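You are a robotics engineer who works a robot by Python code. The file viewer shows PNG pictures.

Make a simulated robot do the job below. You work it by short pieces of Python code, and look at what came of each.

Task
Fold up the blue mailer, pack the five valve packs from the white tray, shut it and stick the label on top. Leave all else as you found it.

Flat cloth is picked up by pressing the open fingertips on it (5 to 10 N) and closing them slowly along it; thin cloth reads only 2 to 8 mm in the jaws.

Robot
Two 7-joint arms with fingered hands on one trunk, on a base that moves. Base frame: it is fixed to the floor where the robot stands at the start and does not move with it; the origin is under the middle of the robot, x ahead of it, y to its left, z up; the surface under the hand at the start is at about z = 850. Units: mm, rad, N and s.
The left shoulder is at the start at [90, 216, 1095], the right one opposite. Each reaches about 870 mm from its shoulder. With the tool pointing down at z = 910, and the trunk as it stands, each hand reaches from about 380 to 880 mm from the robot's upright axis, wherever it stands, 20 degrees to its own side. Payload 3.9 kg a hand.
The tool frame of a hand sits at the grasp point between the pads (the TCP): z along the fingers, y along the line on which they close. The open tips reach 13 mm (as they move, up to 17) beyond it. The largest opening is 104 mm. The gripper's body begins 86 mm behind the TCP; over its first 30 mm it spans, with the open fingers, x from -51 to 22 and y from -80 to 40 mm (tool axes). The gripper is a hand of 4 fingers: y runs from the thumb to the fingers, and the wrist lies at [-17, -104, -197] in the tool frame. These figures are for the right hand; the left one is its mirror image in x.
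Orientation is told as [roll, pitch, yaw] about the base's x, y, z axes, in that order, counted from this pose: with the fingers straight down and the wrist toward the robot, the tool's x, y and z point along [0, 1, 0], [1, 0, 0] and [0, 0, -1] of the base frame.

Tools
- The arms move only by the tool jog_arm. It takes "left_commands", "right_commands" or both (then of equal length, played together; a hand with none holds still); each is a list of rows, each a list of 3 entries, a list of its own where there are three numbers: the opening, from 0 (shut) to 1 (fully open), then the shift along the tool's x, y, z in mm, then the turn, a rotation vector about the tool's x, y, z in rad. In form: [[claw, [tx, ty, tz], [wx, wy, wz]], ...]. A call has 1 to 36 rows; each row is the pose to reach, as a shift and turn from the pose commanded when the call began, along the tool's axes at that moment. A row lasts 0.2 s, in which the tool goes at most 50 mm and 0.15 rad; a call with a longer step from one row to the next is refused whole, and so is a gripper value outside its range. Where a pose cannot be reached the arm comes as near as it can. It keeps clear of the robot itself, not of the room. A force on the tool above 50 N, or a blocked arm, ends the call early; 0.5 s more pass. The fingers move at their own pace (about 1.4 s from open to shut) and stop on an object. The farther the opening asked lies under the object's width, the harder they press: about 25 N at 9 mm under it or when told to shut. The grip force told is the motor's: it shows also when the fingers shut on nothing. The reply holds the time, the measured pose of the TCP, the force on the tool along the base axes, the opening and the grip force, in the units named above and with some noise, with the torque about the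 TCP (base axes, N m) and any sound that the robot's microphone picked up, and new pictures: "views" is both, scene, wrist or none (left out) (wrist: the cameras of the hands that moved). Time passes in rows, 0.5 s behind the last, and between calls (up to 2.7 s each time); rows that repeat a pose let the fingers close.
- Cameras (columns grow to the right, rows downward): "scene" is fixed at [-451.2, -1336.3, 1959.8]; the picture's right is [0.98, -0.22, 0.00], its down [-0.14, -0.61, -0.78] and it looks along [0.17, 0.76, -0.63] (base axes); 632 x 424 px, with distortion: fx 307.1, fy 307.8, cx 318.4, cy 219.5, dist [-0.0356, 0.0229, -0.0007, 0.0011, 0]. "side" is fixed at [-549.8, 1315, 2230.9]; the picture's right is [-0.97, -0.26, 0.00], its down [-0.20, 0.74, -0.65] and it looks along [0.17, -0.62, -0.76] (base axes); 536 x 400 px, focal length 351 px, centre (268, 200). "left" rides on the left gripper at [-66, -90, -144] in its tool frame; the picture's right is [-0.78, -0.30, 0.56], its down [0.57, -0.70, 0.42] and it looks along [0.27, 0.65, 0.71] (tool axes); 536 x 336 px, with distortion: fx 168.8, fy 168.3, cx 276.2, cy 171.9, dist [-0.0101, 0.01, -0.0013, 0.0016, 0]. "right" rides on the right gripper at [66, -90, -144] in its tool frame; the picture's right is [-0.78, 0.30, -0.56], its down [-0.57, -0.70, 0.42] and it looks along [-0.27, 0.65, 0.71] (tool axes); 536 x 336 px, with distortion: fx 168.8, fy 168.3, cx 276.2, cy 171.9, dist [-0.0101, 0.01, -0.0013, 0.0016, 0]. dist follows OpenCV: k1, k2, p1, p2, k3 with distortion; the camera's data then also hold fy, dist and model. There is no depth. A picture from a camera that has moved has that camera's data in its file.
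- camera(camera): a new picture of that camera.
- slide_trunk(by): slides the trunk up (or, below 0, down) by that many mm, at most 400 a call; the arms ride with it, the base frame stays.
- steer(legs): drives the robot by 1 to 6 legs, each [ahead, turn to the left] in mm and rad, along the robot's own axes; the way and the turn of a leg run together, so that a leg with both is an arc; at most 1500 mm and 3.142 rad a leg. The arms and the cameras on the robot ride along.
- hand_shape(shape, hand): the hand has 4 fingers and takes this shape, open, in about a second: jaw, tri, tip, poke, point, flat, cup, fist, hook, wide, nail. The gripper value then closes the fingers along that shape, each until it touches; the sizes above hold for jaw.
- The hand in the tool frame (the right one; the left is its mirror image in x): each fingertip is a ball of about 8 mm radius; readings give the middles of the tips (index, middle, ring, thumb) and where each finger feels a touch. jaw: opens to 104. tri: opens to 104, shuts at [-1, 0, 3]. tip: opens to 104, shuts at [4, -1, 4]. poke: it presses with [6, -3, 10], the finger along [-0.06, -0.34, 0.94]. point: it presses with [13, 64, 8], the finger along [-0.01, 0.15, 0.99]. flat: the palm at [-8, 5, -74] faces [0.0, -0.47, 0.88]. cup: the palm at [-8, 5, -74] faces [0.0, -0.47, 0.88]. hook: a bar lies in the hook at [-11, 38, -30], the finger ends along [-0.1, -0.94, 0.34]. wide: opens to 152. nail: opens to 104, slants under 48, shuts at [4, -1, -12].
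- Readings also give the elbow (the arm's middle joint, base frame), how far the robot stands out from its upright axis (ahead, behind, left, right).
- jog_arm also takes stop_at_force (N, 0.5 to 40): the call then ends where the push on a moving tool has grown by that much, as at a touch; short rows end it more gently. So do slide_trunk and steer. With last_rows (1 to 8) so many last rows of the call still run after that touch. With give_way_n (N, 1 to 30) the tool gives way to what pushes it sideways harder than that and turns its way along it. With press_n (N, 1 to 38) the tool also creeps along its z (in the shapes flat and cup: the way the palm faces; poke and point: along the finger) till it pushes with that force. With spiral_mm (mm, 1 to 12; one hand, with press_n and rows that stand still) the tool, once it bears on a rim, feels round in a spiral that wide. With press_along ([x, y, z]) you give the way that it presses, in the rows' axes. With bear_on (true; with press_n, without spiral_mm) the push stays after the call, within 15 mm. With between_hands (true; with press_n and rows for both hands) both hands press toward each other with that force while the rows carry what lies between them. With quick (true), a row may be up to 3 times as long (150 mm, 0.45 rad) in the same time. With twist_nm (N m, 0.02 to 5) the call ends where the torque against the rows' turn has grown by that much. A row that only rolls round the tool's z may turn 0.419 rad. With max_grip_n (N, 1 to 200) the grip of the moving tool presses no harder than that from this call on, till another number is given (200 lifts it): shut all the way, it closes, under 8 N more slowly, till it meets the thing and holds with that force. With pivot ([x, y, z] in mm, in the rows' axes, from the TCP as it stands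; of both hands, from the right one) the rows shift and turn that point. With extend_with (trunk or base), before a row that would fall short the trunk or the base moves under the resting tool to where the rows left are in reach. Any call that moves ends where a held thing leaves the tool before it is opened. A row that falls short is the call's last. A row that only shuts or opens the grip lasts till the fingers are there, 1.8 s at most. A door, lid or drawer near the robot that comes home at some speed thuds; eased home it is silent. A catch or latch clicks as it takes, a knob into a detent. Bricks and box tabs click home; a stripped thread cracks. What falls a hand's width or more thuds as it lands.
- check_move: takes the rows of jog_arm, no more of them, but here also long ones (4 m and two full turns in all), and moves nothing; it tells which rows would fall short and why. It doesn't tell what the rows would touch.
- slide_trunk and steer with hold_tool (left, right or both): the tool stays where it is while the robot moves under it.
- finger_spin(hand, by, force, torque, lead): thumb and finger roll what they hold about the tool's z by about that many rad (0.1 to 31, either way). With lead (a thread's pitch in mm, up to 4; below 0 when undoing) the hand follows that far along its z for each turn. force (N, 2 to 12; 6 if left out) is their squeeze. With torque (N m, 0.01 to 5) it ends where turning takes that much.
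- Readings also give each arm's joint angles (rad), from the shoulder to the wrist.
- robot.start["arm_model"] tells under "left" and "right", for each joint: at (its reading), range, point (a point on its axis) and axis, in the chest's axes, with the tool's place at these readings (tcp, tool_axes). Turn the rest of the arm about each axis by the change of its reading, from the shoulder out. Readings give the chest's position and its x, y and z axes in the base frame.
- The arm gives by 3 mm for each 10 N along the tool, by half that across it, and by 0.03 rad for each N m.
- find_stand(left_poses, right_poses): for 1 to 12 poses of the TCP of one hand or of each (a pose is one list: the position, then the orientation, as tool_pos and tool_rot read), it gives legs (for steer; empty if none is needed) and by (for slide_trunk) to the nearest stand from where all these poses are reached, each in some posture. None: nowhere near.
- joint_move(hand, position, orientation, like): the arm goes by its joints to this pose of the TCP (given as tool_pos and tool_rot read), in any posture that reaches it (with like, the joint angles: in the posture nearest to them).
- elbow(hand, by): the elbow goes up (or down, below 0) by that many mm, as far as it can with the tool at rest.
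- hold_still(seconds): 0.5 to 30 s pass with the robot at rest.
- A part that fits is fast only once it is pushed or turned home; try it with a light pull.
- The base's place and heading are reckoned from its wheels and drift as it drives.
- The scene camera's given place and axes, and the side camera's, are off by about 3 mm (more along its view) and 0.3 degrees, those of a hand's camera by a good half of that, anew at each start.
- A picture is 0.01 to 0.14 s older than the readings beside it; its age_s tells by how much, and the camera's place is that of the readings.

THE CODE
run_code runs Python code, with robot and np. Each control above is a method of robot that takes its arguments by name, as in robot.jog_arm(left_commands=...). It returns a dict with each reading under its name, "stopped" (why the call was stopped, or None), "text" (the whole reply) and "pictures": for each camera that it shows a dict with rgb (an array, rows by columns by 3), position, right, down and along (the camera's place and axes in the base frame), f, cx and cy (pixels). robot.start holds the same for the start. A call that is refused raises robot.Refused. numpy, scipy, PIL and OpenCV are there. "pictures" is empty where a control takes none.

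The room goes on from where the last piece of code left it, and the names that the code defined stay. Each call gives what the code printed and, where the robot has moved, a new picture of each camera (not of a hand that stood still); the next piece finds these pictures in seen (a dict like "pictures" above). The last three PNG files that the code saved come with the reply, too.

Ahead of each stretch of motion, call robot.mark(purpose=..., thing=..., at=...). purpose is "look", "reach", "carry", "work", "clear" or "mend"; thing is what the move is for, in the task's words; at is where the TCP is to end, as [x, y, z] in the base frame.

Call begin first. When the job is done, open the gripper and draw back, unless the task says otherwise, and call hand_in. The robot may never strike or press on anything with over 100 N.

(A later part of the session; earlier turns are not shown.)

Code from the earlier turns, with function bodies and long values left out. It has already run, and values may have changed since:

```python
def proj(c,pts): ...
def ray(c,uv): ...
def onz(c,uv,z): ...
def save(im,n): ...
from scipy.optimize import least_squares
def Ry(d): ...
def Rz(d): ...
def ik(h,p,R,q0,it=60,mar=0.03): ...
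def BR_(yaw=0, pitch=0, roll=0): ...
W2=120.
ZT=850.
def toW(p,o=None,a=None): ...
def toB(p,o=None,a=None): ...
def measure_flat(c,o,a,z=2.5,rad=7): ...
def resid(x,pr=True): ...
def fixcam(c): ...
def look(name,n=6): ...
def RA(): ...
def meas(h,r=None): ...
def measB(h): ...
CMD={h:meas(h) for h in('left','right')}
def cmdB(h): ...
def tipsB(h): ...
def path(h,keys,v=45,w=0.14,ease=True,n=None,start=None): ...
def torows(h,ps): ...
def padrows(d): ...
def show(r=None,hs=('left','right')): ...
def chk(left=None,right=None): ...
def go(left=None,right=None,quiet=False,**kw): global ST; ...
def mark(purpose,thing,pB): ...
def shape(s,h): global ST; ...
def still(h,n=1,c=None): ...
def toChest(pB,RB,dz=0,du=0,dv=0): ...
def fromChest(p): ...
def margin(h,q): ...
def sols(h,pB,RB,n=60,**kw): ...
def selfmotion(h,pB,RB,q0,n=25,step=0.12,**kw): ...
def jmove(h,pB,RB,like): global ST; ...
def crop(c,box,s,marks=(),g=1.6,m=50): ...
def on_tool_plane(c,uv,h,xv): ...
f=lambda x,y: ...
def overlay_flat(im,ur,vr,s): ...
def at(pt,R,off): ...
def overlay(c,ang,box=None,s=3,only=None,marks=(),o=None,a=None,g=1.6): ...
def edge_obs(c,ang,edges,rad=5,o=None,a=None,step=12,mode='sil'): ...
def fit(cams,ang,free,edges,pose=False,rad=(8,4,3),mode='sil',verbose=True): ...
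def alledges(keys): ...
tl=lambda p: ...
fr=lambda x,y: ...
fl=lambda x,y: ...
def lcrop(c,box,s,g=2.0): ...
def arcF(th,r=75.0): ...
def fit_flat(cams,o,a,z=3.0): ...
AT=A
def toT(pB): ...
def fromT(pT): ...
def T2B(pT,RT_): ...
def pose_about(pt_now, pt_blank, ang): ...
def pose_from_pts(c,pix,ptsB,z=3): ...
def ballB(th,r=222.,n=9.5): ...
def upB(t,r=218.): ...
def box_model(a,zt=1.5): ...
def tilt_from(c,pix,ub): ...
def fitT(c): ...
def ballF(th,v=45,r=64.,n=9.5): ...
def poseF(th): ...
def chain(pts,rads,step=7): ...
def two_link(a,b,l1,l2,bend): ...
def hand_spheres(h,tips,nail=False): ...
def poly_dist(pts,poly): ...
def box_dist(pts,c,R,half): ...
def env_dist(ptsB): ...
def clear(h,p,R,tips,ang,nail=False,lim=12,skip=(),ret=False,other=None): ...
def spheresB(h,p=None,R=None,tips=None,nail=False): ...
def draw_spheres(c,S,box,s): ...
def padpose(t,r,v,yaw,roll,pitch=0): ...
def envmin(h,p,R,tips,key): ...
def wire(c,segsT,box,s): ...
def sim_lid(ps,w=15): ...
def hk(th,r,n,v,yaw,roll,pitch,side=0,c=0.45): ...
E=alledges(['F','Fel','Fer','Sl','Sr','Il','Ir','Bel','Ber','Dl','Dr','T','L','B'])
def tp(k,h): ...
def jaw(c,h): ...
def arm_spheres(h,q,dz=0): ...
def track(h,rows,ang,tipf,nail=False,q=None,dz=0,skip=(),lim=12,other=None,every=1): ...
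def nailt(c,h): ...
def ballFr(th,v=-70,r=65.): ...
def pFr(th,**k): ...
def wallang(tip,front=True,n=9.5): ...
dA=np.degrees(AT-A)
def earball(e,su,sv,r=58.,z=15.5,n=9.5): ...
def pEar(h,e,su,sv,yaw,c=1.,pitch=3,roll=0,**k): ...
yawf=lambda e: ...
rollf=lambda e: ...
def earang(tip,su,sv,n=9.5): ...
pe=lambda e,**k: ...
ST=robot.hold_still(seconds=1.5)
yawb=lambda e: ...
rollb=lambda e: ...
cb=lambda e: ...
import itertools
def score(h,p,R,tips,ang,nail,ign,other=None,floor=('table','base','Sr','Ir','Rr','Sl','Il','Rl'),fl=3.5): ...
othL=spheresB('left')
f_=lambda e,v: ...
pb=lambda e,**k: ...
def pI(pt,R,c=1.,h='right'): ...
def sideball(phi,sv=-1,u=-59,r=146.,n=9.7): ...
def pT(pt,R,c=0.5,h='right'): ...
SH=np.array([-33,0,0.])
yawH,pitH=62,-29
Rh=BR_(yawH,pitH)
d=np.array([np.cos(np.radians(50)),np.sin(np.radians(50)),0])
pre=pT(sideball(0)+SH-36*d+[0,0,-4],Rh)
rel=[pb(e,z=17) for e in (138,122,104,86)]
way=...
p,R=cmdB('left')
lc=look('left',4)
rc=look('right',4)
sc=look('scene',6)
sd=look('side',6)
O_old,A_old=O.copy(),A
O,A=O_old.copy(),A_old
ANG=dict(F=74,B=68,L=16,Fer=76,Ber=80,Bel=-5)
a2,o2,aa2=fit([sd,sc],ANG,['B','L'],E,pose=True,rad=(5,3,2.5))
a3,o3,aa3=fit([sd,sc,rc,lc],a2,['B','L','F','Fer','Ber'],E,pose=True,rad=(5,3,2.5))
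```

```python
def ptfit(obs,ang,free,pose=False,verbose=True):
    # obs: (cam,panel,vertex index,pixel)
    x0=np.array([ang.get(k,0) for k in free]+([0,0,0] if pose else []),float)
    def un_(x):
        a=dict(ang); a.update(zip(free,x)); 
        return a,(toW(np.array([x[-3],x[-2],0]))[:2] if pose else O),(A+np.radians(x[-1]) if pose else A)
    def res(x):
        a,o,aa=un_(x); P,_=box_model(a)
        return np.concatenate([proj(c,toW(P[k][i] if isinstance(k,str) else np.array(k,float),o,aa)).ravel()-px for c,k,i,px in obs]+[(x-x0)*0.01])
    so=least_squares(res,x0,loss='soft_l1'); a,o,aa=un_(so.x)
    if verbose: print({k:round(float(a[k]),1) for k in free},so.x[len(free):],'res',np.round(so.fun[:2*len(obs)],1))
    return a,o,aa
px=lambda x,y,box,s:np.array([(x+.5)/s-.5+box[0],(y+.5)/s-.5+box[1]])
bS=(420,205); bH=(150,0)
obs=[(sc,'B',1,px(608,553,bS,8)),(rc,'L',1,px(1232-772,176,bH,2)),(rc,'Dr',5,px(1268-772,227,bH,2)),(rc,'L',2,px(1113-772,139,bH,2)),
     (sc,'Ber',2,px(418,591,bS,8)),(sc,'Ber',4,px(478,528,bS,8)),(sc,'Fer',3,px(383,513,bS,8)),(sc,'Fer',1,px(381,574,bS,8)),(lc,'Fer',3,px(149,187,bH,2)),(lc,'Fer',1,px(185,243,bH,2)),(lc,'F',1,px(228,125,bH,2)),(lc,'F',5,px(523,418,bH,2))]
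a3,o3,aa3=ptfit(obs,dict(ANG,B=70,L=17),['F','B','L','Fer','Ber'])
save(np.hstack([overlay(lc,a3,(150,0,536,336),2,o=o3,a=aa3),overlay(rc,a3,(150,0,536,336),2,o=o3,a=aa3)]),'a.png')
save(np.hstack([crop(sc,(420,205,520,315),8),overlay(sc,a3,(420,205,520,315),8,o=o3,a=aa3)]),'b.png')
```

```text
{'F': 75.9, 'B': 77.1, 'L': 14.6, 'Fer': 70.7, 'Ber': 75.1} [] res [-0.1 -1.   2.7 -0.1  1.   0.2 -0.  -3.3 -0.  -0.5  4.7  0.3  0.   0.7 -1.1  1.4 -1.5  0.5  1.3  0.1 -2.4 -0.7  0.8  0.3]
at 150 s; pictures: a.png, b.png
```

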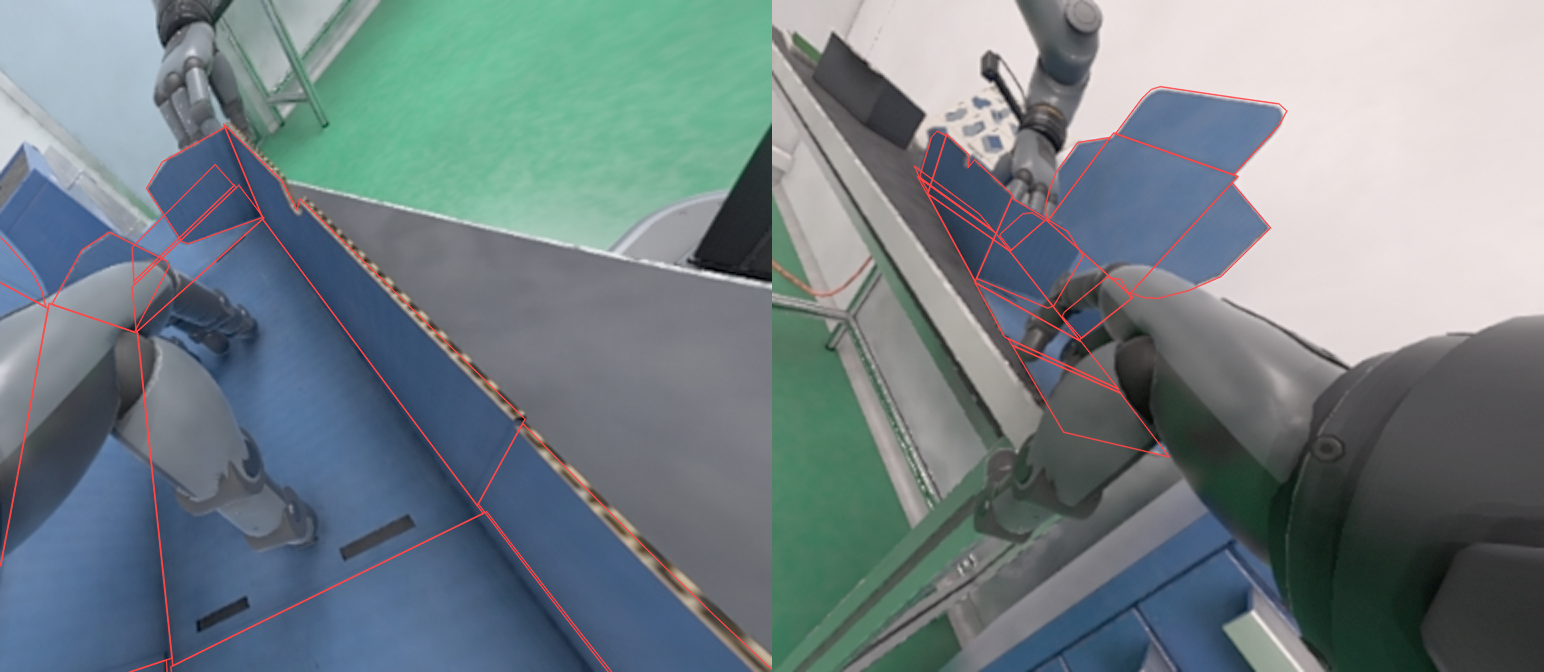

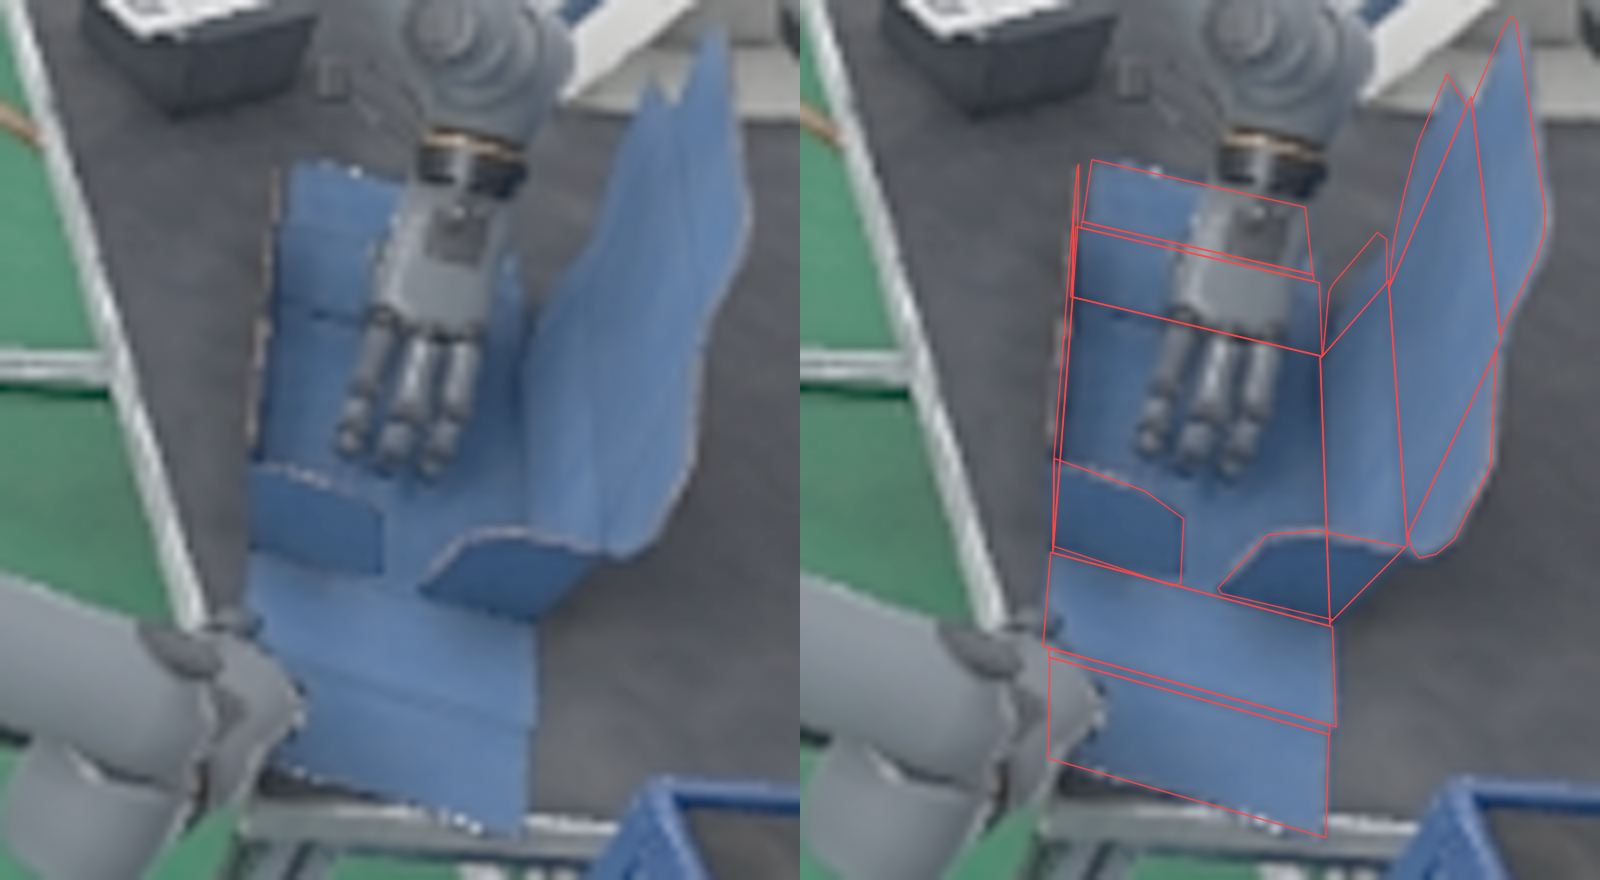

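```python
O=toW(np.array([0.6,2.2,0]))[:2].copy(); A=A-np.radians(0.2); dA=np.degrees(AT-A)
ANG=dict(F=76,B=77,L=14.6,Fer=71,Ber=75,Bel=-5)
othL=spheresB('left')
Rh=BR_(50,-32); CH=0.56
hook0=np.array([63,-270.,-12])
pre=pT(hook0+[-17,-24,0],Rh,CH)
way=path('right',[pT((-85,-318,0),BR_(58,-30),CH),pT((-5,-312,-4),BR_(52,-32),CH),pre],v=42)
q=track('right',way+[pT(hook0,Rh,CH)],ANG,nailt,nail=True,lim=14)
phs=[1,5,10,17,26,37,49,61,73,84,92]
g_=lambda ph,v:np.interp(ph,[0,10,30,60,92],v)
def pS(ph): return pT(sideball(ph,u=g_(ph,[63,60,45,20,8]),r=g_(ph,[150,145,141,140,140])),BR_(g_(ph,[50,52,62,78,86]),g_(ph,[-32,-32,-28,-20,-14])),CH)
q=track('right',[pS(p) for p in phs],lambda i:dict(ANG,Sr=phs[i],Fer=90,Ber=90),nailt,nail=True,lim=14,q=q,other=othL)
```

```text
0 [ -86. -276.    4.] q [-0.6  0.7  0.2  1.8  2.  -1.  -1.5]   | 
1 [ -54. -287.   13.] q [-0.5  0.7  0.3  1.7  2.  -0.9 -1.5]   | 
2 [ -18. -286.   12.] q [-0.4  0.7  0.2  1.7  2.  -0.9 -1.5]   | 
3 [  19. -284.   10.] q [-0.3  0.7  0.2  1.6  2.  -0.9 -1.5]   | 
4 [  53. -274.    5.] q [-0.2  0.7  0.1  1.5  2.  -0.8 -1.4]   | palm/cabinet:0 ring_tip/cabinet:10 ring/cabinet:13
5 [  70. -267.    2.] q [-0.1  0.7  0.1  1.5  1.9 -0.8 -1.4]   | palm/cabinet:-7 ring_tip/cabinet:10 thumb_tip/Ir:12
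6 [  87. -243.    2.] q [-0.1  0.7  0.1  1.4  1.9 -0.8 -1.4]   | palm/cabinet:-4 thumb/Ir:2 thumb_tip/Ir:3 thumb_tip/table:5 wrist/cabinet:13
0 [  86. -242.    8.] q [-0.1  0.7  0.1  1.5  1.9 -0.8 -1.4]   | palm/cabinet:-4 thumb_tip/Ir:-1 thumb/Ir:1 thumb_tip/table:4 wrist/cabinet:13
1 [  85. -240.   19.] q [-0.1  0.7  0.1  1.5  1.9 -0.8 -1.3]   | palm/cabinet:-3 thumb_tip/Ir:-0 thumb/Ir:-0 thumb_tip/table:3 wrist/cabinet:13 thumb/table:13
2 [  83. -236.   31.] q [-0.1  0.8  0.1  1.5  1.9 -0.8 -1.3]   | thumb/Ir:-1 palm/cabinet:-1 thumb_tip/Ir:-0 thumb_tip/table:10 wrist/cabinet:12
3 [  76. -231.   47.] q [-0.1  0.8  0.1  1.6  1.9 -0.8 -1.3]   | thumb_tip/Ir:-0 thumb/Ir:0 palm/cabinet:7 wrist/cabinet:13
4 [  67. -220.   67.] q [-0.1  0.9  0.   1.7  1.9 -0.9 -1.2]   | thumb_tip/Ir:-0 thumb/Ir:2 index/Dr:13
5 [  55. -205.   89.] q [-0.1  0.9  0.   1.7  1.9 -0.9 -1.1]   | thumb_tip/Ir:-0 thumb/Ir:5
6 [  41. -184.  109.] q [-0.1  1.  -0.   1.8  1.9 -1.  -1.1]   | thumb_tip/Ir:-0 thumb/Ir:9 ring/Dr:9
7 [  28. -159.  125.] q [-0.   1.  -0.1  1.9  1.8 -1.  -1. ]   | thumb_tip/Ir:-0 thumb/Ir:13
8 [  22. -132.  137.] q [ 0.   1.1 -0.1  1.9  1.8 -1.  -1. ]   | thumb_tip/Ir:-0
9 [  16. -106.  143.] q [ 0.1  1.1 -0.2  2.   1.7 -1.  -0.9]   | thumb_tip/Ir:-0
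10 [ 11. -86. 144.] q [ 0.2  1.1 -0.3  2.   1.7 -1.  -0.8]   | thumb_tip/Ir:-0
at 150 s; pictures: none, as the robot has not moved
```

```python
res=[]
for yaw,pitch,roll,u in itertools.product((25,35,45,55),(-24,-32),(0,-10,-20,-30),(50,62)):
    R=BR_(yaw,pitch,roll); b=np.array([u,-270.+(u-62)*0.14,-11]); 
    s1,w1=score('right',*pT(b,R,CH)[:2],nailt(CH,'right'),ANG,True,{('thumb_tip','Ir'),('thumb_tip','table'),('thumb','Ir')})
    s2,w2=score('right',*pT(b+[-14,-20,0],R,CH)[:2],nailt(CH,'right'),ANG,True,{('thumb_tip','Ir'),('thumb','Ir')})
    r=clear('right',*pT(b,R,CH)[:2],nailt(CH,'right'),ANG,nail=True,lim=25,ret=True); ti=[d for d,a,k in r if a=='thumb' and k=='Ir']
    res.append((min(s1,s2),yaw,pitch,roll,u,w1,w2,ti))
res.sort(reverse=True)
for r in res[:14]: print(r)
```

```text
(12.3, 55, -32, -10, 50, 'thumb/table', 'palm/cabinet', [2.8])
(12.0, 55, -24, -10, 50, 'thumb/table', 'middle/Ir', [0.8])
(10.7, 55, -32, -20, 62, 'thumb/table', 'middle/Ir', [-1.3])
(10.1, 55, -24, -20, 62, 'thumb/table', 'middle/Ir', [-2.7])
(9.8, 45, -32, -10, 62, 'thumb/table', 'palm/cabinet', [-2.6])
(9.6, 55, -24, -10, 62, 'palm/cabinet', 'palm/cabinet', [-0.8])
(9.5, 45, -24, -10, 62, 'thumb/table', 'palm/cabinet', [-4.1])
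(8.9, 55, -32, -20, 50, 'thumb/table', 'middle/Ir', [0.3])
(8.3, 55, -24, -20, 50, 'thumb/table', 'index/Ir', [-1.1])
(8.3, 55, -32, -10, 62, 'palm/cabinet', 'palm/cabinet', [1.3])
(8.0, 45, -32, -10, 50, 'thumb/table', 'palm/cabinet', [-0.9])
(7.8, 45, -24, -10, 50, 'thumb/table', 'middle/Ir', [-2.5])
(5.0, 45, -24, -20, 62, 'thumb/table', 'middle/Ir', [-7.2])
(4.9, 55, -24, -30, 62, 'thumb/table', 'thumb/table', [-6.1])
at 150 s; pictures: none, as the robot has not moved
```

```python
Rh=BR_(55,-33,-14); hook0=np.array([54,-270.,-11.5])
pre=pT(hook0+[-16,-22,0],Rh,CH)
CMD['right']=meas('right')
way=path('right',[pT((-85,-318,2),BR_(60,-31,-3),CH),pT((-10,-311,-3),BR_(56,-33,-11),CH),pre],v=42)
q=track('right',way+[pT(hook0,Rh,CH)],ANG,nailt,nail=True,lim=14)
def pS(ph): return pT(sideball(ph,u=g_(ph,[54,52,40,18,8]),r=g_(ph,[150,145,141,140,140])),BR_(g_(ph,[55,56,64,78,86]),g_(ph,[-33,-33,-28,-20,-14]),g_(ph,[-14,-14,-8,-3,0])),CH)
q=track('right',[pS(p) for p in phs],lambda i:dict(ANG,Sr=phs[i],Fer=90,Ber=90),nailt,nail=True,lim=14,q=q,other=othL)
bad=[(i,r[:2]) for i,(p,R,c) in enumerate(way) for r in [clear('right',p,R,nailt(c,'right'),ANG,nail=True,lim=7,ret=True)] if r]
print(bad)
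if not bad:
    p,R=cmdB('left'); mark('work','blue mailer',p+[2,0,0])
    go(left=[(p+[2.5,0,0],R,1)]*2,press_n=13,bear_on=True)
    mark('reach','blue mailer',pre[0])
    go(right=way)
    rc=look('right',4)
    te=[fromT(np.array([u,-309,0.])) for u in range(-180,60,20)]
    save(np.hstack([overlay(rc,ANG,(150,80,380,336),3.5,marks=te),crop(rc,(150,80,380,336),3.5)]),'a.png')
```

```text
0 [ -85. -276.    6.] q [-0.6  0.7  0.2  1.8  2.  -1.  -1.6]   | 
1 [ -56. -287.   15.] q [-0.5  0.7  0.3  1.8  2.  -0.9 -1.6]   | 
2 [ -22. -285.   14.] q [-0.5  0.7  0.2  1.7  2.  -0.8 -1.6]   | 
3 [  13. -282.   12.] q [-0.4  0.7  0.2  1.7  2.  -0.8 -1.6]   | 
4 [  45. -272.    7.] q [-0.3  0.7  0.2  1.6  1.9 -0.7 -1.6]   | 
5 [  60. -264.    3.] q [-0.3  0.7  0.1  1.6  1.9 -0.7 -1.6]   | thumb_tip/Ir:10
6 [  76. -242.    3.] q [-0.2  0.7  0.1  1.6  1.8 -0.6 -1.5]   | thumb/Ir:1 thumb_tip/table:2 thumb_tip/Ir:3 thumb/table:11
0 [  76. -242.    9.] q [-0.2  0.7  0.1  1.6  1.8 -0.6 -1.5]   | thumb/Ir:-0 thumb_tip/Ir:-0 thumb_tip/table:2 thumb/table:11
1 [  75. -240.   20.] q [-0.2  0.7  0.1  1.7  1.8 -0.6 -1.5]   | thumb/Ir:-1 thumb_tip/Ir:-0 thumb_tip/table:1 thumb/table:10
2 [  74. -236.   32.] q [-0.2  0.7  0.1  1.7  1.8 -0.6 -1.4]   | thumb/Ir:-2 thumb_tip/Ir:-0 thumb_tip/table:9 thumb/table:14
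3 [  68. -230.   48.] q [-0.2  0.8  0.1  1.7  1.8 -0.7 -1.3]   | thumb/Ir:-1 thumb_tip/Ir:-0
4 [  61. -220.   67.] q [-0.2  0.9  0.1  1.8  1.8 -0.7 -1.3]   | thumb_tip/Ir:-0 thumb/Ir:2
5 [  51. -204.   89.] q [-0.2  0.9  0.   1.8  1.8 -0.8 -1.2]   | thumb_tip/Ir:-0 thumb/Ir:5
6 [  38. -184.  109.] q [-0.1  1.   0.   1.9  1.8 -0.9 -1.1]   | thumb_tip/Ir:-0 thumb/Ir:9
7 [  27. -159.  125.] q [-0.1  1.  -0.1  1.9  1.8 -1.  -1. ]   | thumb_tip/Ir:-0 thumb/Ir:12
8 [  21. -132.  137.] q [ 0.   1.1 -0.1  1.9  1.8 -1.  -1. ]   | thumb_tip/Ir:-0
9 [  15. -106.  143.] q [ 0.1  1.1 -0.2  2.   1.7 -1.  -0.9]   | thumb_tip/Ir:-0
10 [ 11. -86. 144.] q [ 0.2  1.1 -0.3  2.   1.7 -1.  -0.8]   | thumb_tip/Ir:-0
[]
left pos [-17.25  35.7   14.2 ] rpy [  0.57  -1.72 -91.4 ] cmd [-17.25  35.7   14.2 ] F [ 0.94  0.04 12.4 ] T [0.03, -0.03, -0.18] open 92.7 grip 0.0
   tips [[-30.5, -21.4, 13.8], [-7.3, -24.0, 11.5], [16.5, -25.0, 15.0], [-17.2, 94.8, 11.1]] q [1.164, 0.435, -1.48, 1.309, 1.909, -0.771, -1.059] elbow [-255.22  333.22  364.8 ]
  > left_still pressing with: 13
  > left_touch: [-, [9.0, 62.4, 11.9], -, [-5.0, -64.7, 8.3]]
  > left joints allow a turn about the tool's z of: [0.873, -0.349]
right pos [  61.1  -262.88    3.3 ] rpy [-13.98 -33.06  54.99] cmd [  60.44 -264.21    3.4 ] F [ 0.   -0.36  0.5 ] T [-0.02, -0.0, 0.02] open 58.1 grip 0.0
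   tips [[69.2, -232.6, 24.8], [44.0, -286.6, 40.7], [51.8, -303.2, 49.8], [39.7, -290.5, -12.5]] q [-0.257, 0.648, 0.15, 1.613, 1.869, -0.684, -1.564] elbow [-407.62 -393.76  228.7 ]
  > left_still pressing with: 13
  > left_touch: [-, [9.4, 63.0, 11.6], -, [-3.6, -63.6, 9.4]]
  > right joints allow a turn about the tool's z of: [0.524, -6.283]
at 153 s; pictures: scene, right, side, a.png
```

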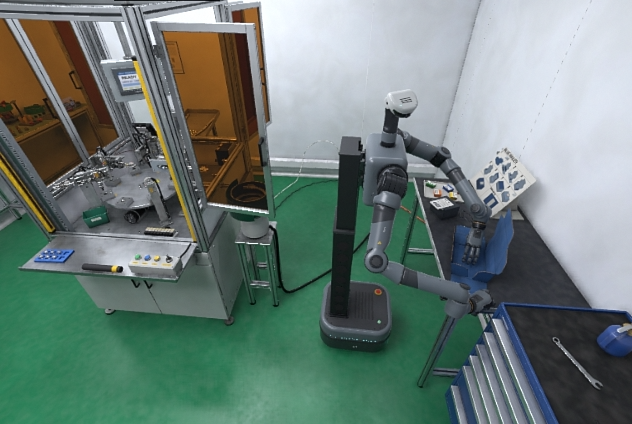

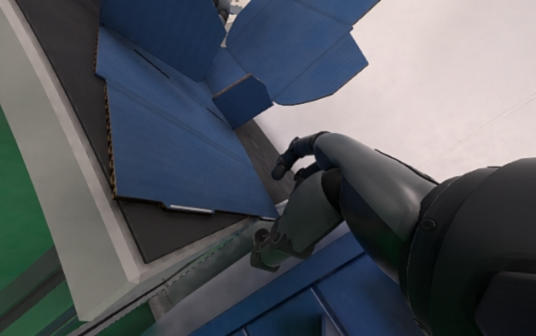

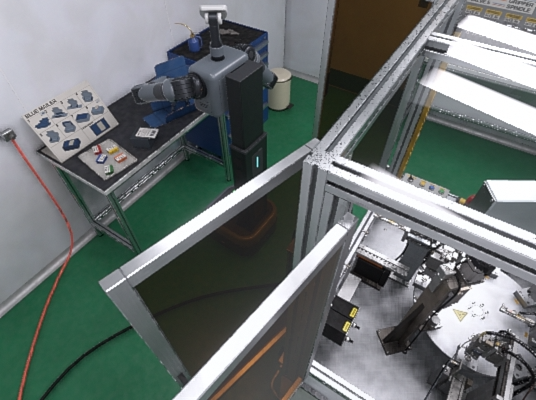

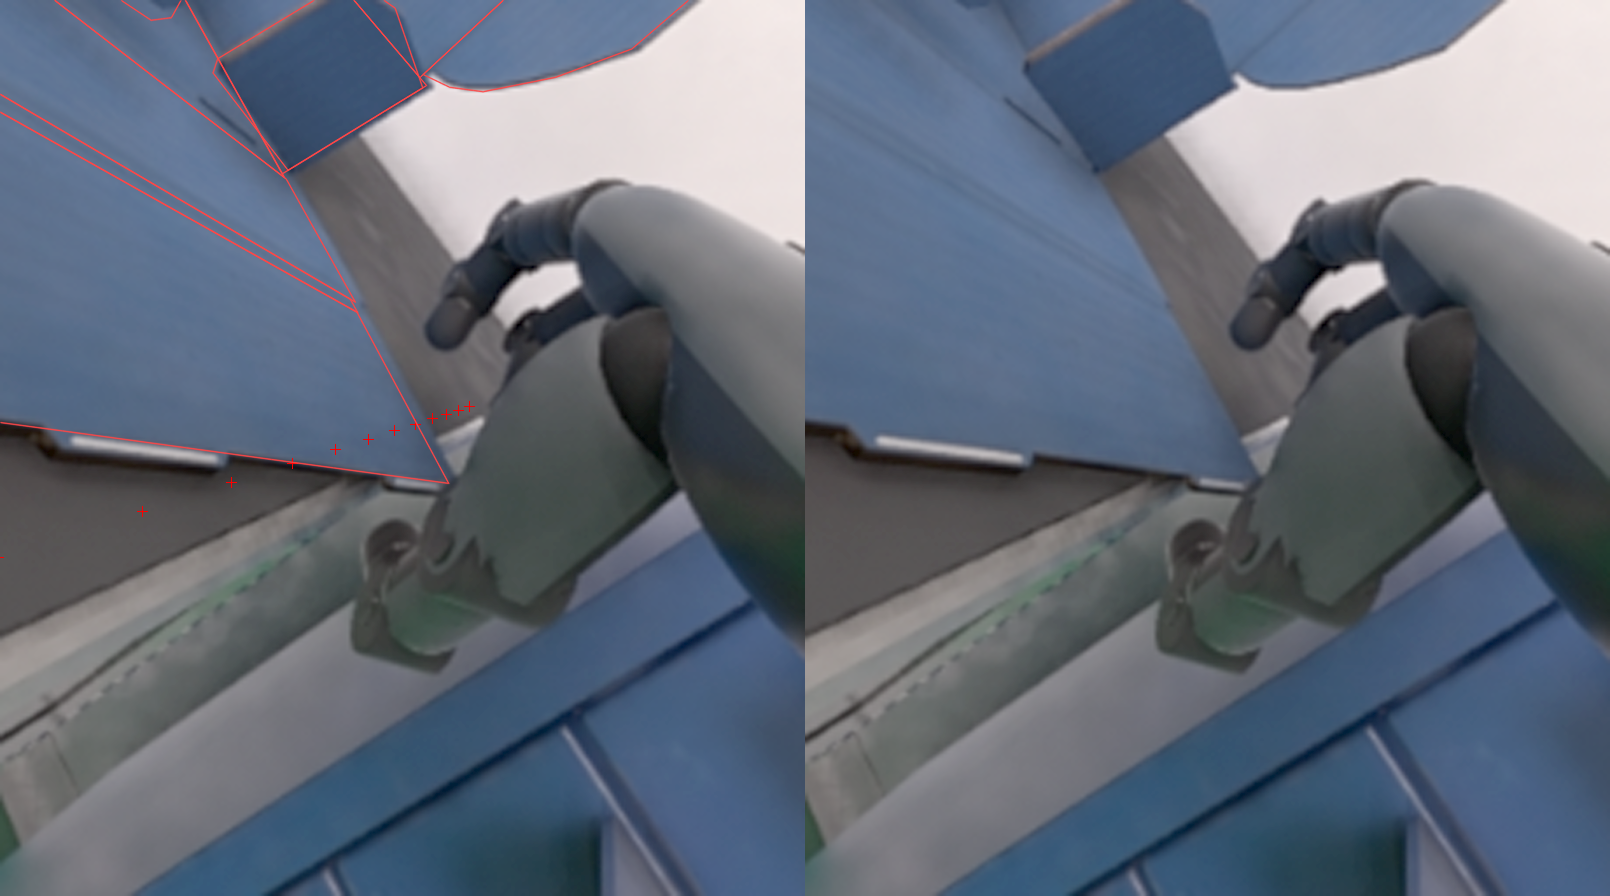

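```python
b=(150,80)
pts=[px(0,645,b,3.5),px(180,558,b,3.5),px(345,478,b,3.5),px(440,433,b,3.5),px(480,413,b,3.5)]
w=onz(rc,np.array(pts),ZT); print(toB(w),'\n',toT(toB(w)))
pts=[px(0,700,b,3.5),px(180,585,b,3.5),px(455,440,b,3.5)]
w=onz(rc,np.array(pts),ZT); print(toT(toB(w)))
print('free edge',toB(onz(rc,np.array([px(0,424,b,3.5),px(300,463,b,3.5),px(447,484,b,3.5)]),ZT+3)))
print('cam',toB(rc['position']))
save(crop(rc,(0,0,400,336),4),'a.png')
```

```text
[[ -59.89 -301.87    0.  ]
 [ -36.02 -294.31    0.  ]
 [  15.75 -277.79    0.  ]
 [  93.38 -253.42    0.  ]
 [ 163.55 -230.91    0.  ]] 
 [[-183.24 -317.39    0.  ]
 [-158.19 -316.99    0.  ]
 [-103.87 -316.05    0.  ]
 [ -22.51 -314.99    0.  ]
 [  51.18 -313.59    0.  ]]
[[-185.12 -321.93    0.  ]
 [-160.46 -320.25    0.  ]
 [ -11.7  -319.66    0.  ]]
free edge [[ -59.16 -278.04    3.  ]
 [  -3.87 -277.77    3.  ]
 [  65.13 -278.22    3.  ]]
cam [ -99.34 -326.19   61.34]
at 153 s; pictures: a.png
```

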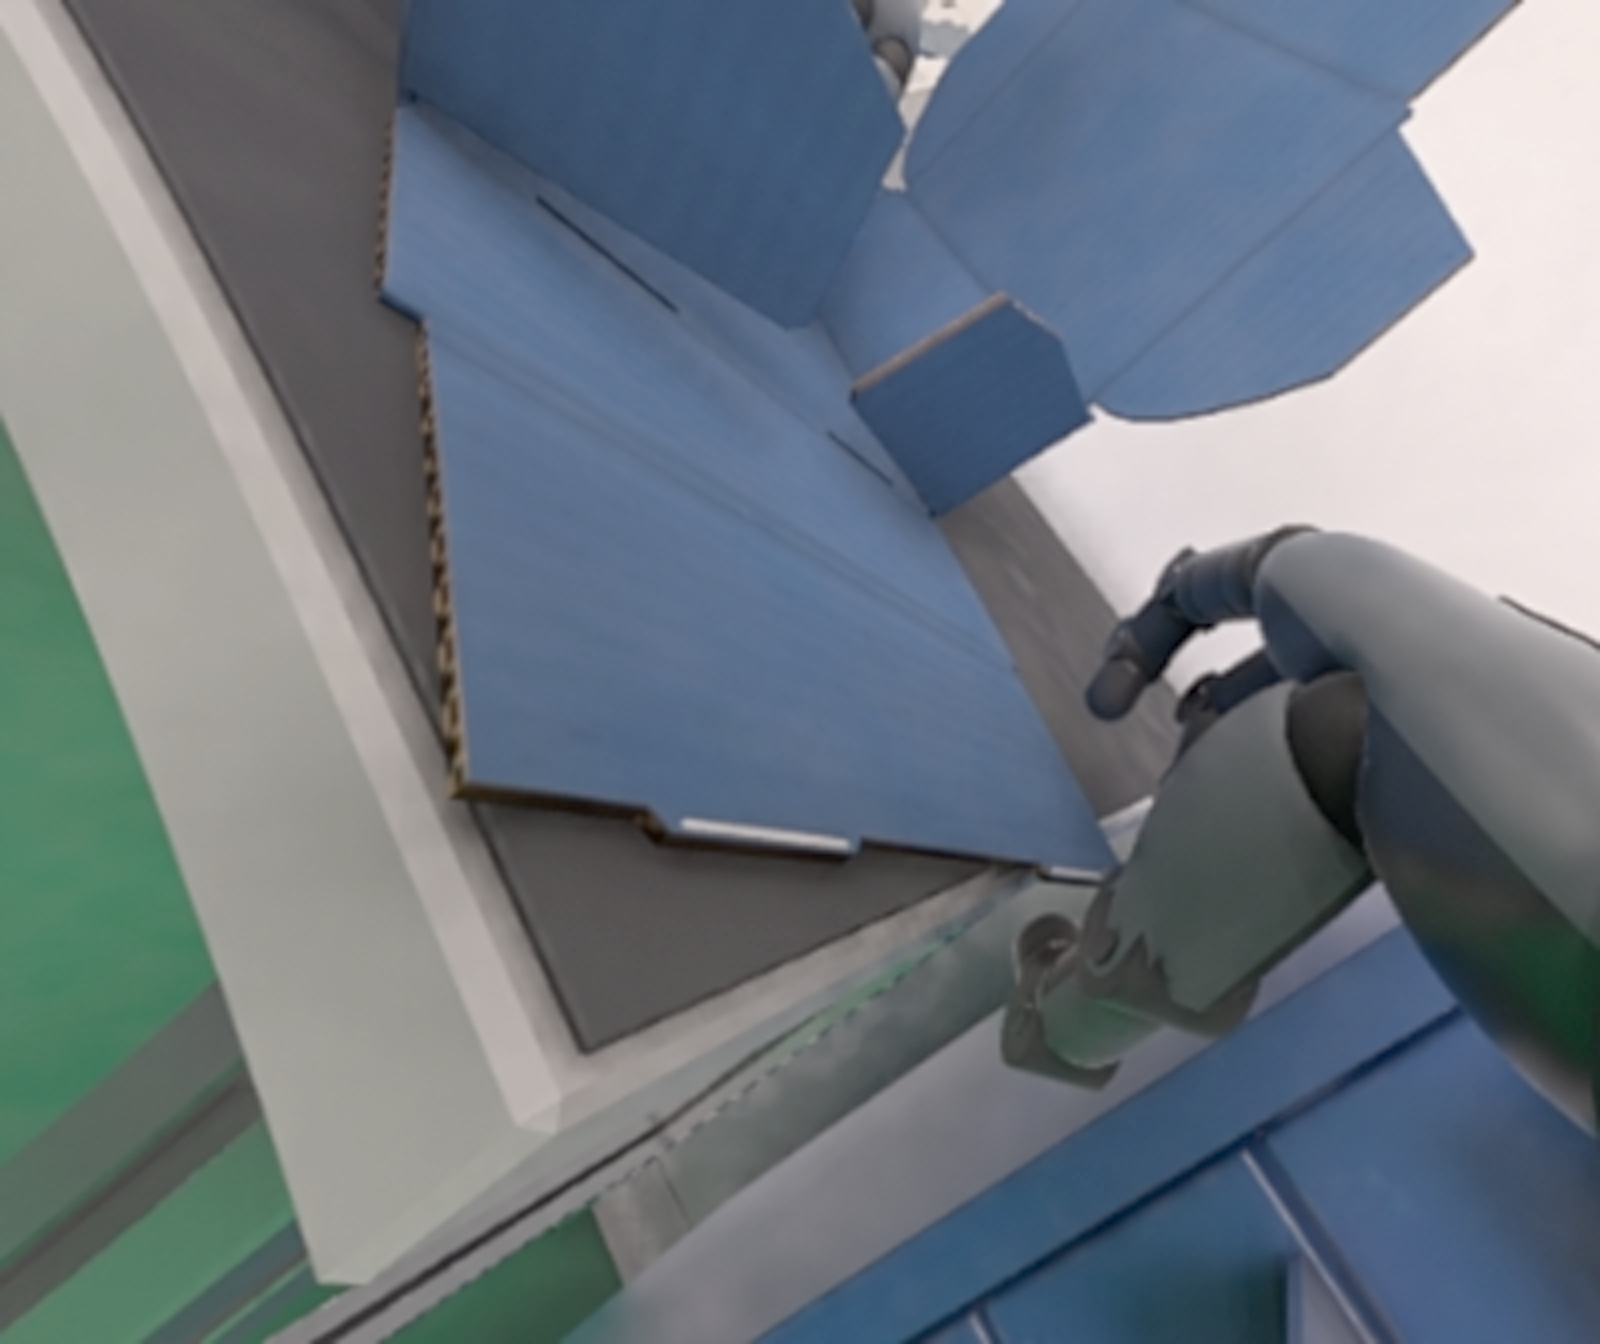

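```python
b=(0,0)
for x,y in ((470,1338),(900,1132),(1390,925)):
    d=ray(rc,px(x,y,b,4)); d=np.array(d).reshape(-1,3)[-1]; c0=toT(toB(rc['position'])); d=toT(toB(rc['position']+d))-c0
    print([ (c0+d*(u-c0[0])/d[0]).round(0).tolist() for u in (-60,-47,-35)])
sc=look('scene',6)
cab=[fromT(np.array([-47,-383,115.])),fromT(np.array([100,-383,115.])),fromT(np.array([-47,-500,115.])),fromT(np.array([-47,-383,0.])),fromT(np.array([-190,-321,0.]))]
save(crop(sc,(440,270,560,370),9,cab),'a.png')
```

```text
[[-60.0, -330.0, -260.0], [-47.0, -330.0, -285.0], [-35.0, -330.0, -308.0]]
[[-60.0, -353.0, -87.0], [-47.0, -355.0, -98.0], [-35.0, -357.0, -109.0]]
[[-60.0, -376.0, 52.0], [-47.0, -380.0, 51.0], [-35.0, -383.0, 50.0]]
at 155 s; pictures: a.png
```

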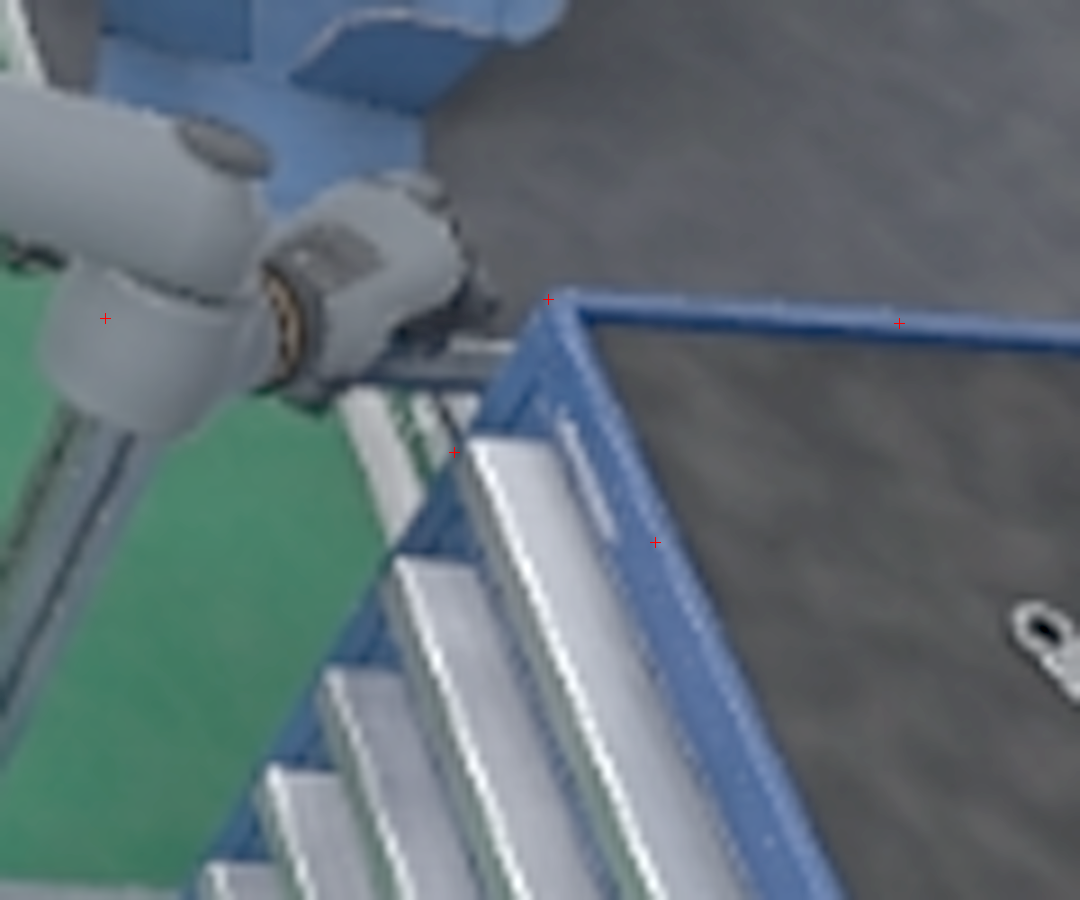

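```python
cab=[fromT(np.array([-47,-383,z])) for z in range(-400,120,25)]+[fromT(np.array([-188,-316,z])) for z in range(-400,1,25)]
save(crop(rc,(0,0,536,336),3,cab),'a.png')
print(rc['position'],toT(toB(rc['position'])),rc.keys())
```

```text
[ 244.18 -672.16  911.34] [-228.01 -329.34   61.34] dict_keys(['position', 'right', 'down', 'along', 'f', 'cx', 'cy', 'fy', 'dist', 'model', 'age_s', 'rgb'])
at 155 s; pictures: a.png
```

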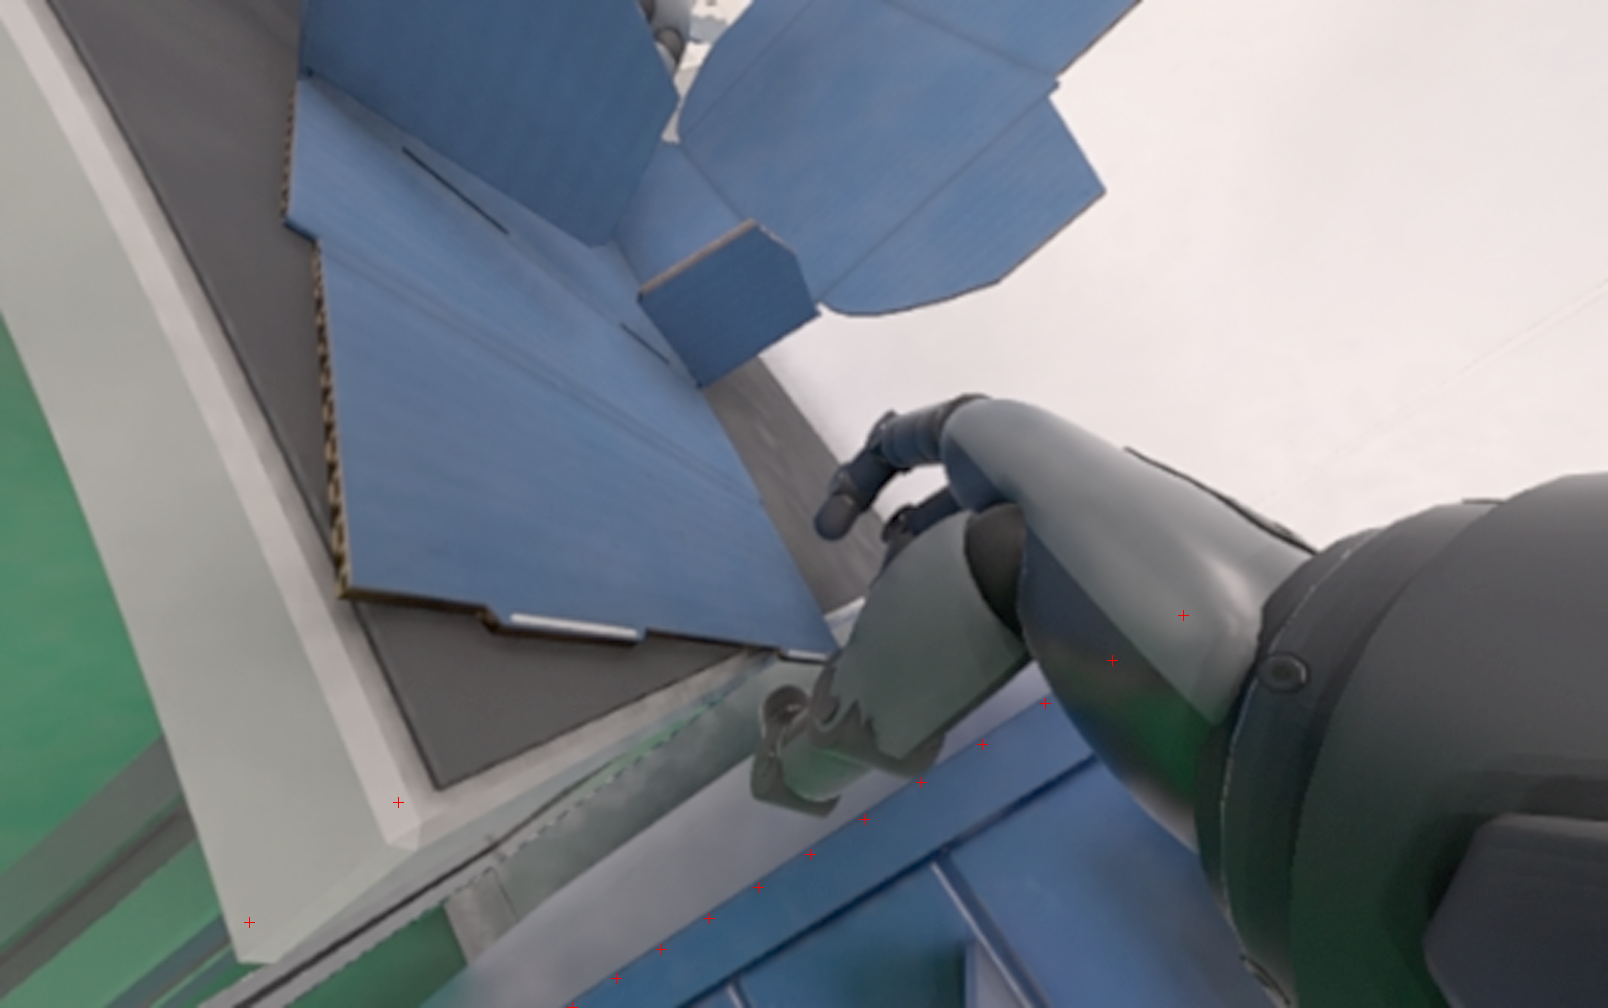

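```python
def env_dist(ptsB):
    t=toT(ptsB); out={}
    out['table']=box_dist(t,np.array([108,233,-20.]),np.eye(3),np.array([298,555,20.]))
    out['cabinet']=np.minimum(box_dist(t,np.array([187,-720,-300.]),np.eye(3),np.array([234,337,418.])),box_dist(t,np.array([-60,-720,-320.]),np.eye(3),np.array([15,300,385.])))
    out['dispenser']=box_dist(t,np.array([-84,357,37.]),Rz(24.5),np.array([66,59,38.]))
    out['sheet']=box_dist(t,np.array([280,520,130.]),np.eye(3),np.array([90,215,135.]))
    return out
print([fromT(np.array([u,-322,0.])).round(1) for u in (-80,-65,-50)])
Rh=BR_(57,-33,-14); hook0=np.array([63,-276.5,-13])
print(clear('right',*pT(hook0,Rh,CH)[:2],nailt(CH,'right'),ANG,nail=True,lim=25))
th=np.array(ST['right_fingertips'][3]); print(th)
CMD['right']=meas('right')
pTm=lambda pt,R:(at(pt,R,th),R,CH)
mark('reach','blue mailer',pTm(hook0,Rh)[0])
go(right=[pTm(hook0+[-9,-10,0],Rh),pTm(hook0+[0,-4,0],Rh),pTm(hook0+[-0.5,0,0],Rh),pTm(hook0+[-1,3,0],Rh)],stop_at_force=2)
rc=look('right',3); save(overlay(rc,ANG,(150,130,330,290),6),'a.png')
```

```text
[array([  40.3, -276.6,    0. ]), array([  54.7, -272.3,    0. ]), array([  69.1, -268. ,    0. ])]
thumb_tip/table:-2 thumb_tip/Ir:4 thumb/table:8 thumb/Ir:8 index_tip/table:16 index_tip/Ir:19 middle/Ir:21
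[  0.2 -37.9  -6. ]
right pos [  82.74 -246.15    1.9 ] rpy [-14.15 -32.77  57.  ] cmd [  82.74 -246.15    1.9 ] F [ 0.89 -3.27  0.2 ] T [-0.02, -0.03, 0.06] open 57.9 grip 0.1
   tips [[89.9, -215.5, 23.2], [66.4, -270.2, 39.4], [74.8, -286.5, 48.6], [62.3, -274.6, -13.8]] q [-0.168, 0.663, 0.096, 1.552, 1.861, -0.684, -1.557] elbow [-379.37 -387.66  226.7 ]
  > left_still pressing with: 13
  > left_touch: [-, [10.4, 63.1, 11.5], -, [-3.9, -64.7, 8.3]]
  > right_touch: [-, -, -, [6.3, -33.9, -5.2]]
  > right joints allow a turn about the tool's z of: [0.349, -6.283]
  > stopped in row 4 (right hand): the force on the tool changed by as much as was asked; the commanded pose now lies on the row's line, as far along as the tool got
at 158 s; pictures: scene, right, side, a.png
```

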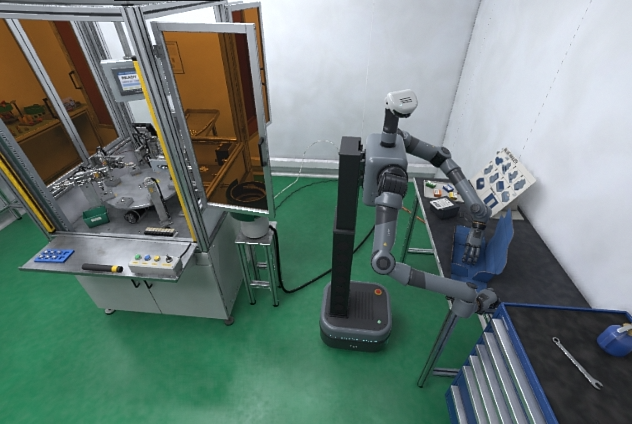

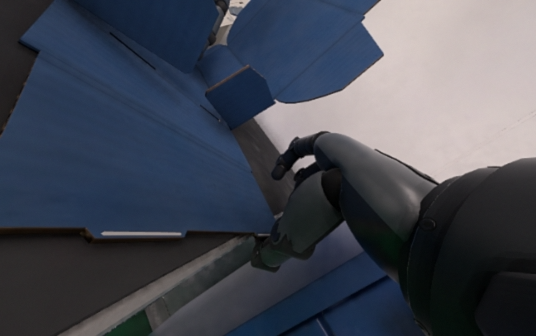

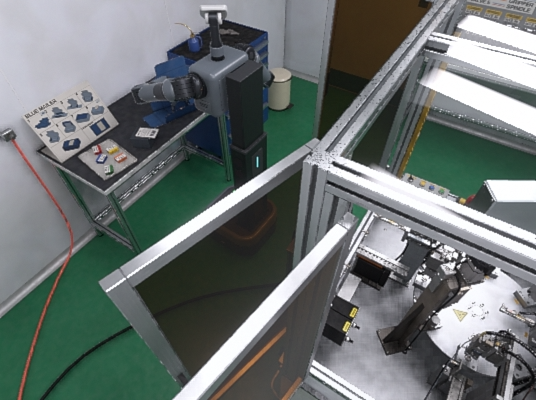

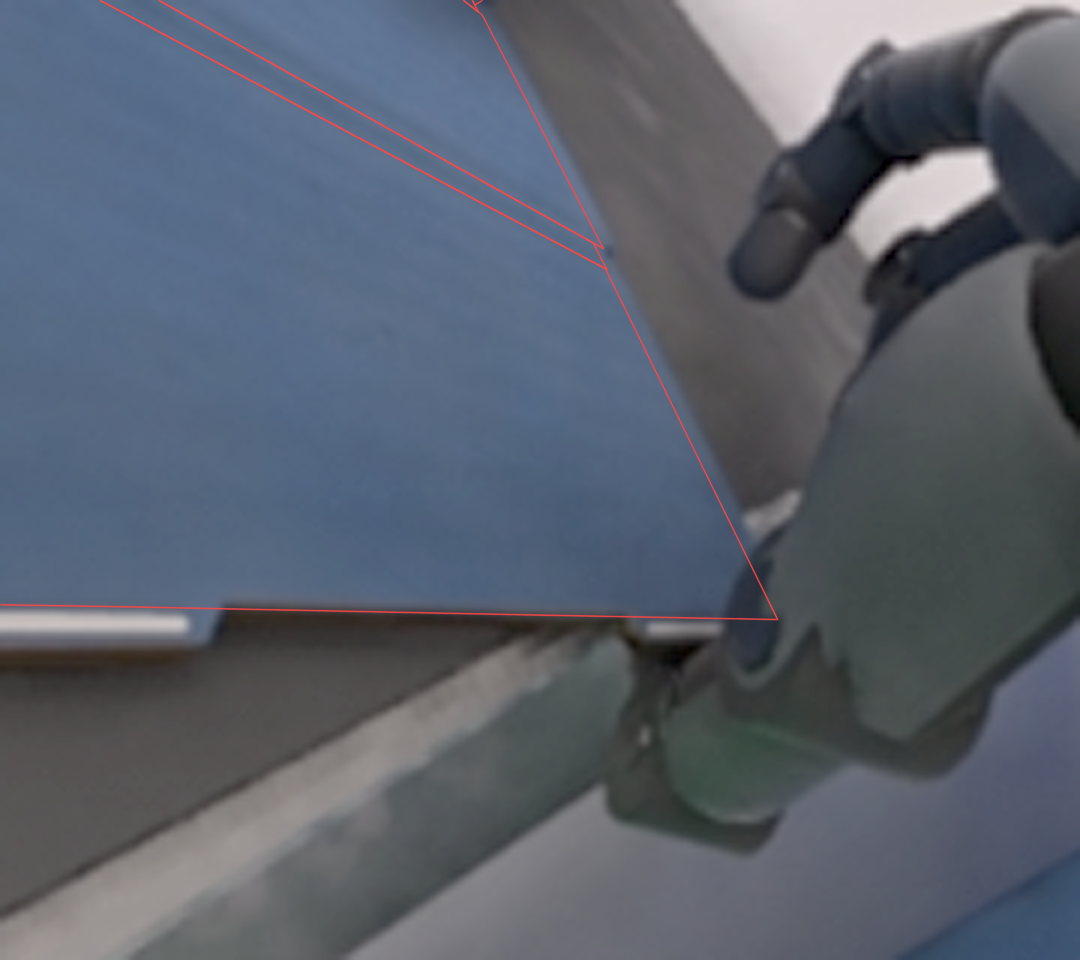

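```python
def pS(ph): return pTm(sideball(ph,u=g_(ph,[60,56,42,18,8]),r=g_(ph,[152,147,141,140,140])),BR_(g_(ph,[57,58,65,78,86]),g_(ph,[-33,-33,-28,-20,-14]),g_(ph,[-14,-14,-8,-3,0])))
mark('work','blue mailer',pS(92)[0])
rows=[pTm(np.array(b),Rh) for b in ((62.3,-275.3,-8),(62,-275,-1),(61.5,-273.8,5.5),(60,-270.5,12))]+[pS(p) for p in (12,18,26)]
go(right=rows)
rc=look('right',3); lc=look('left',3); sc=look('scene',4)
a_=dict(ANG,Sr=22,Rr=3,Ir=3)
save(np.hstack([overlay(lc,a_,(180,0,400,170),4),overlay(rc,a_,(100,60,380,286),3)[:680]if 0 else np.vstack([overlay(rc,a_,(100,60,380,286),3),np.zeros((2,840,3))])]),'a.png')
```

```text
right pos [  60.82 -220.06   69.4 ] rpy [ -9.57 -29.16  63.64] cmd [  61.84 -220.33   68.34] F [ 0.4 -1.3 -1.1] T [0.01, -0.02, 0.06] open 58.1 grip 0.1
   tips [[64.9, -188.1, 89.6], [51.9, -245.3, 108.6], [63.5, -259.8, 117.2], [42.8, -251.0, 55.8]] q [-0.209, 0.841, 0.075, 1.773, 1.815, -0.763, -1.276] elbow [-379.41 -425.74  262.7 ]
  > left_still pressing with: 13
  > left_touch: [-, [9.4, 62.6, 11.5], -, [-3.6, -65.2, 8.6]]
  > right_touch: [-, -, -, [3.0, -30.9, -9.9]]
  > right joints allow a turn about the tool's z of: [0.349, -2.793]
at 160 s; pictures: scene, right, side, a.png
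```

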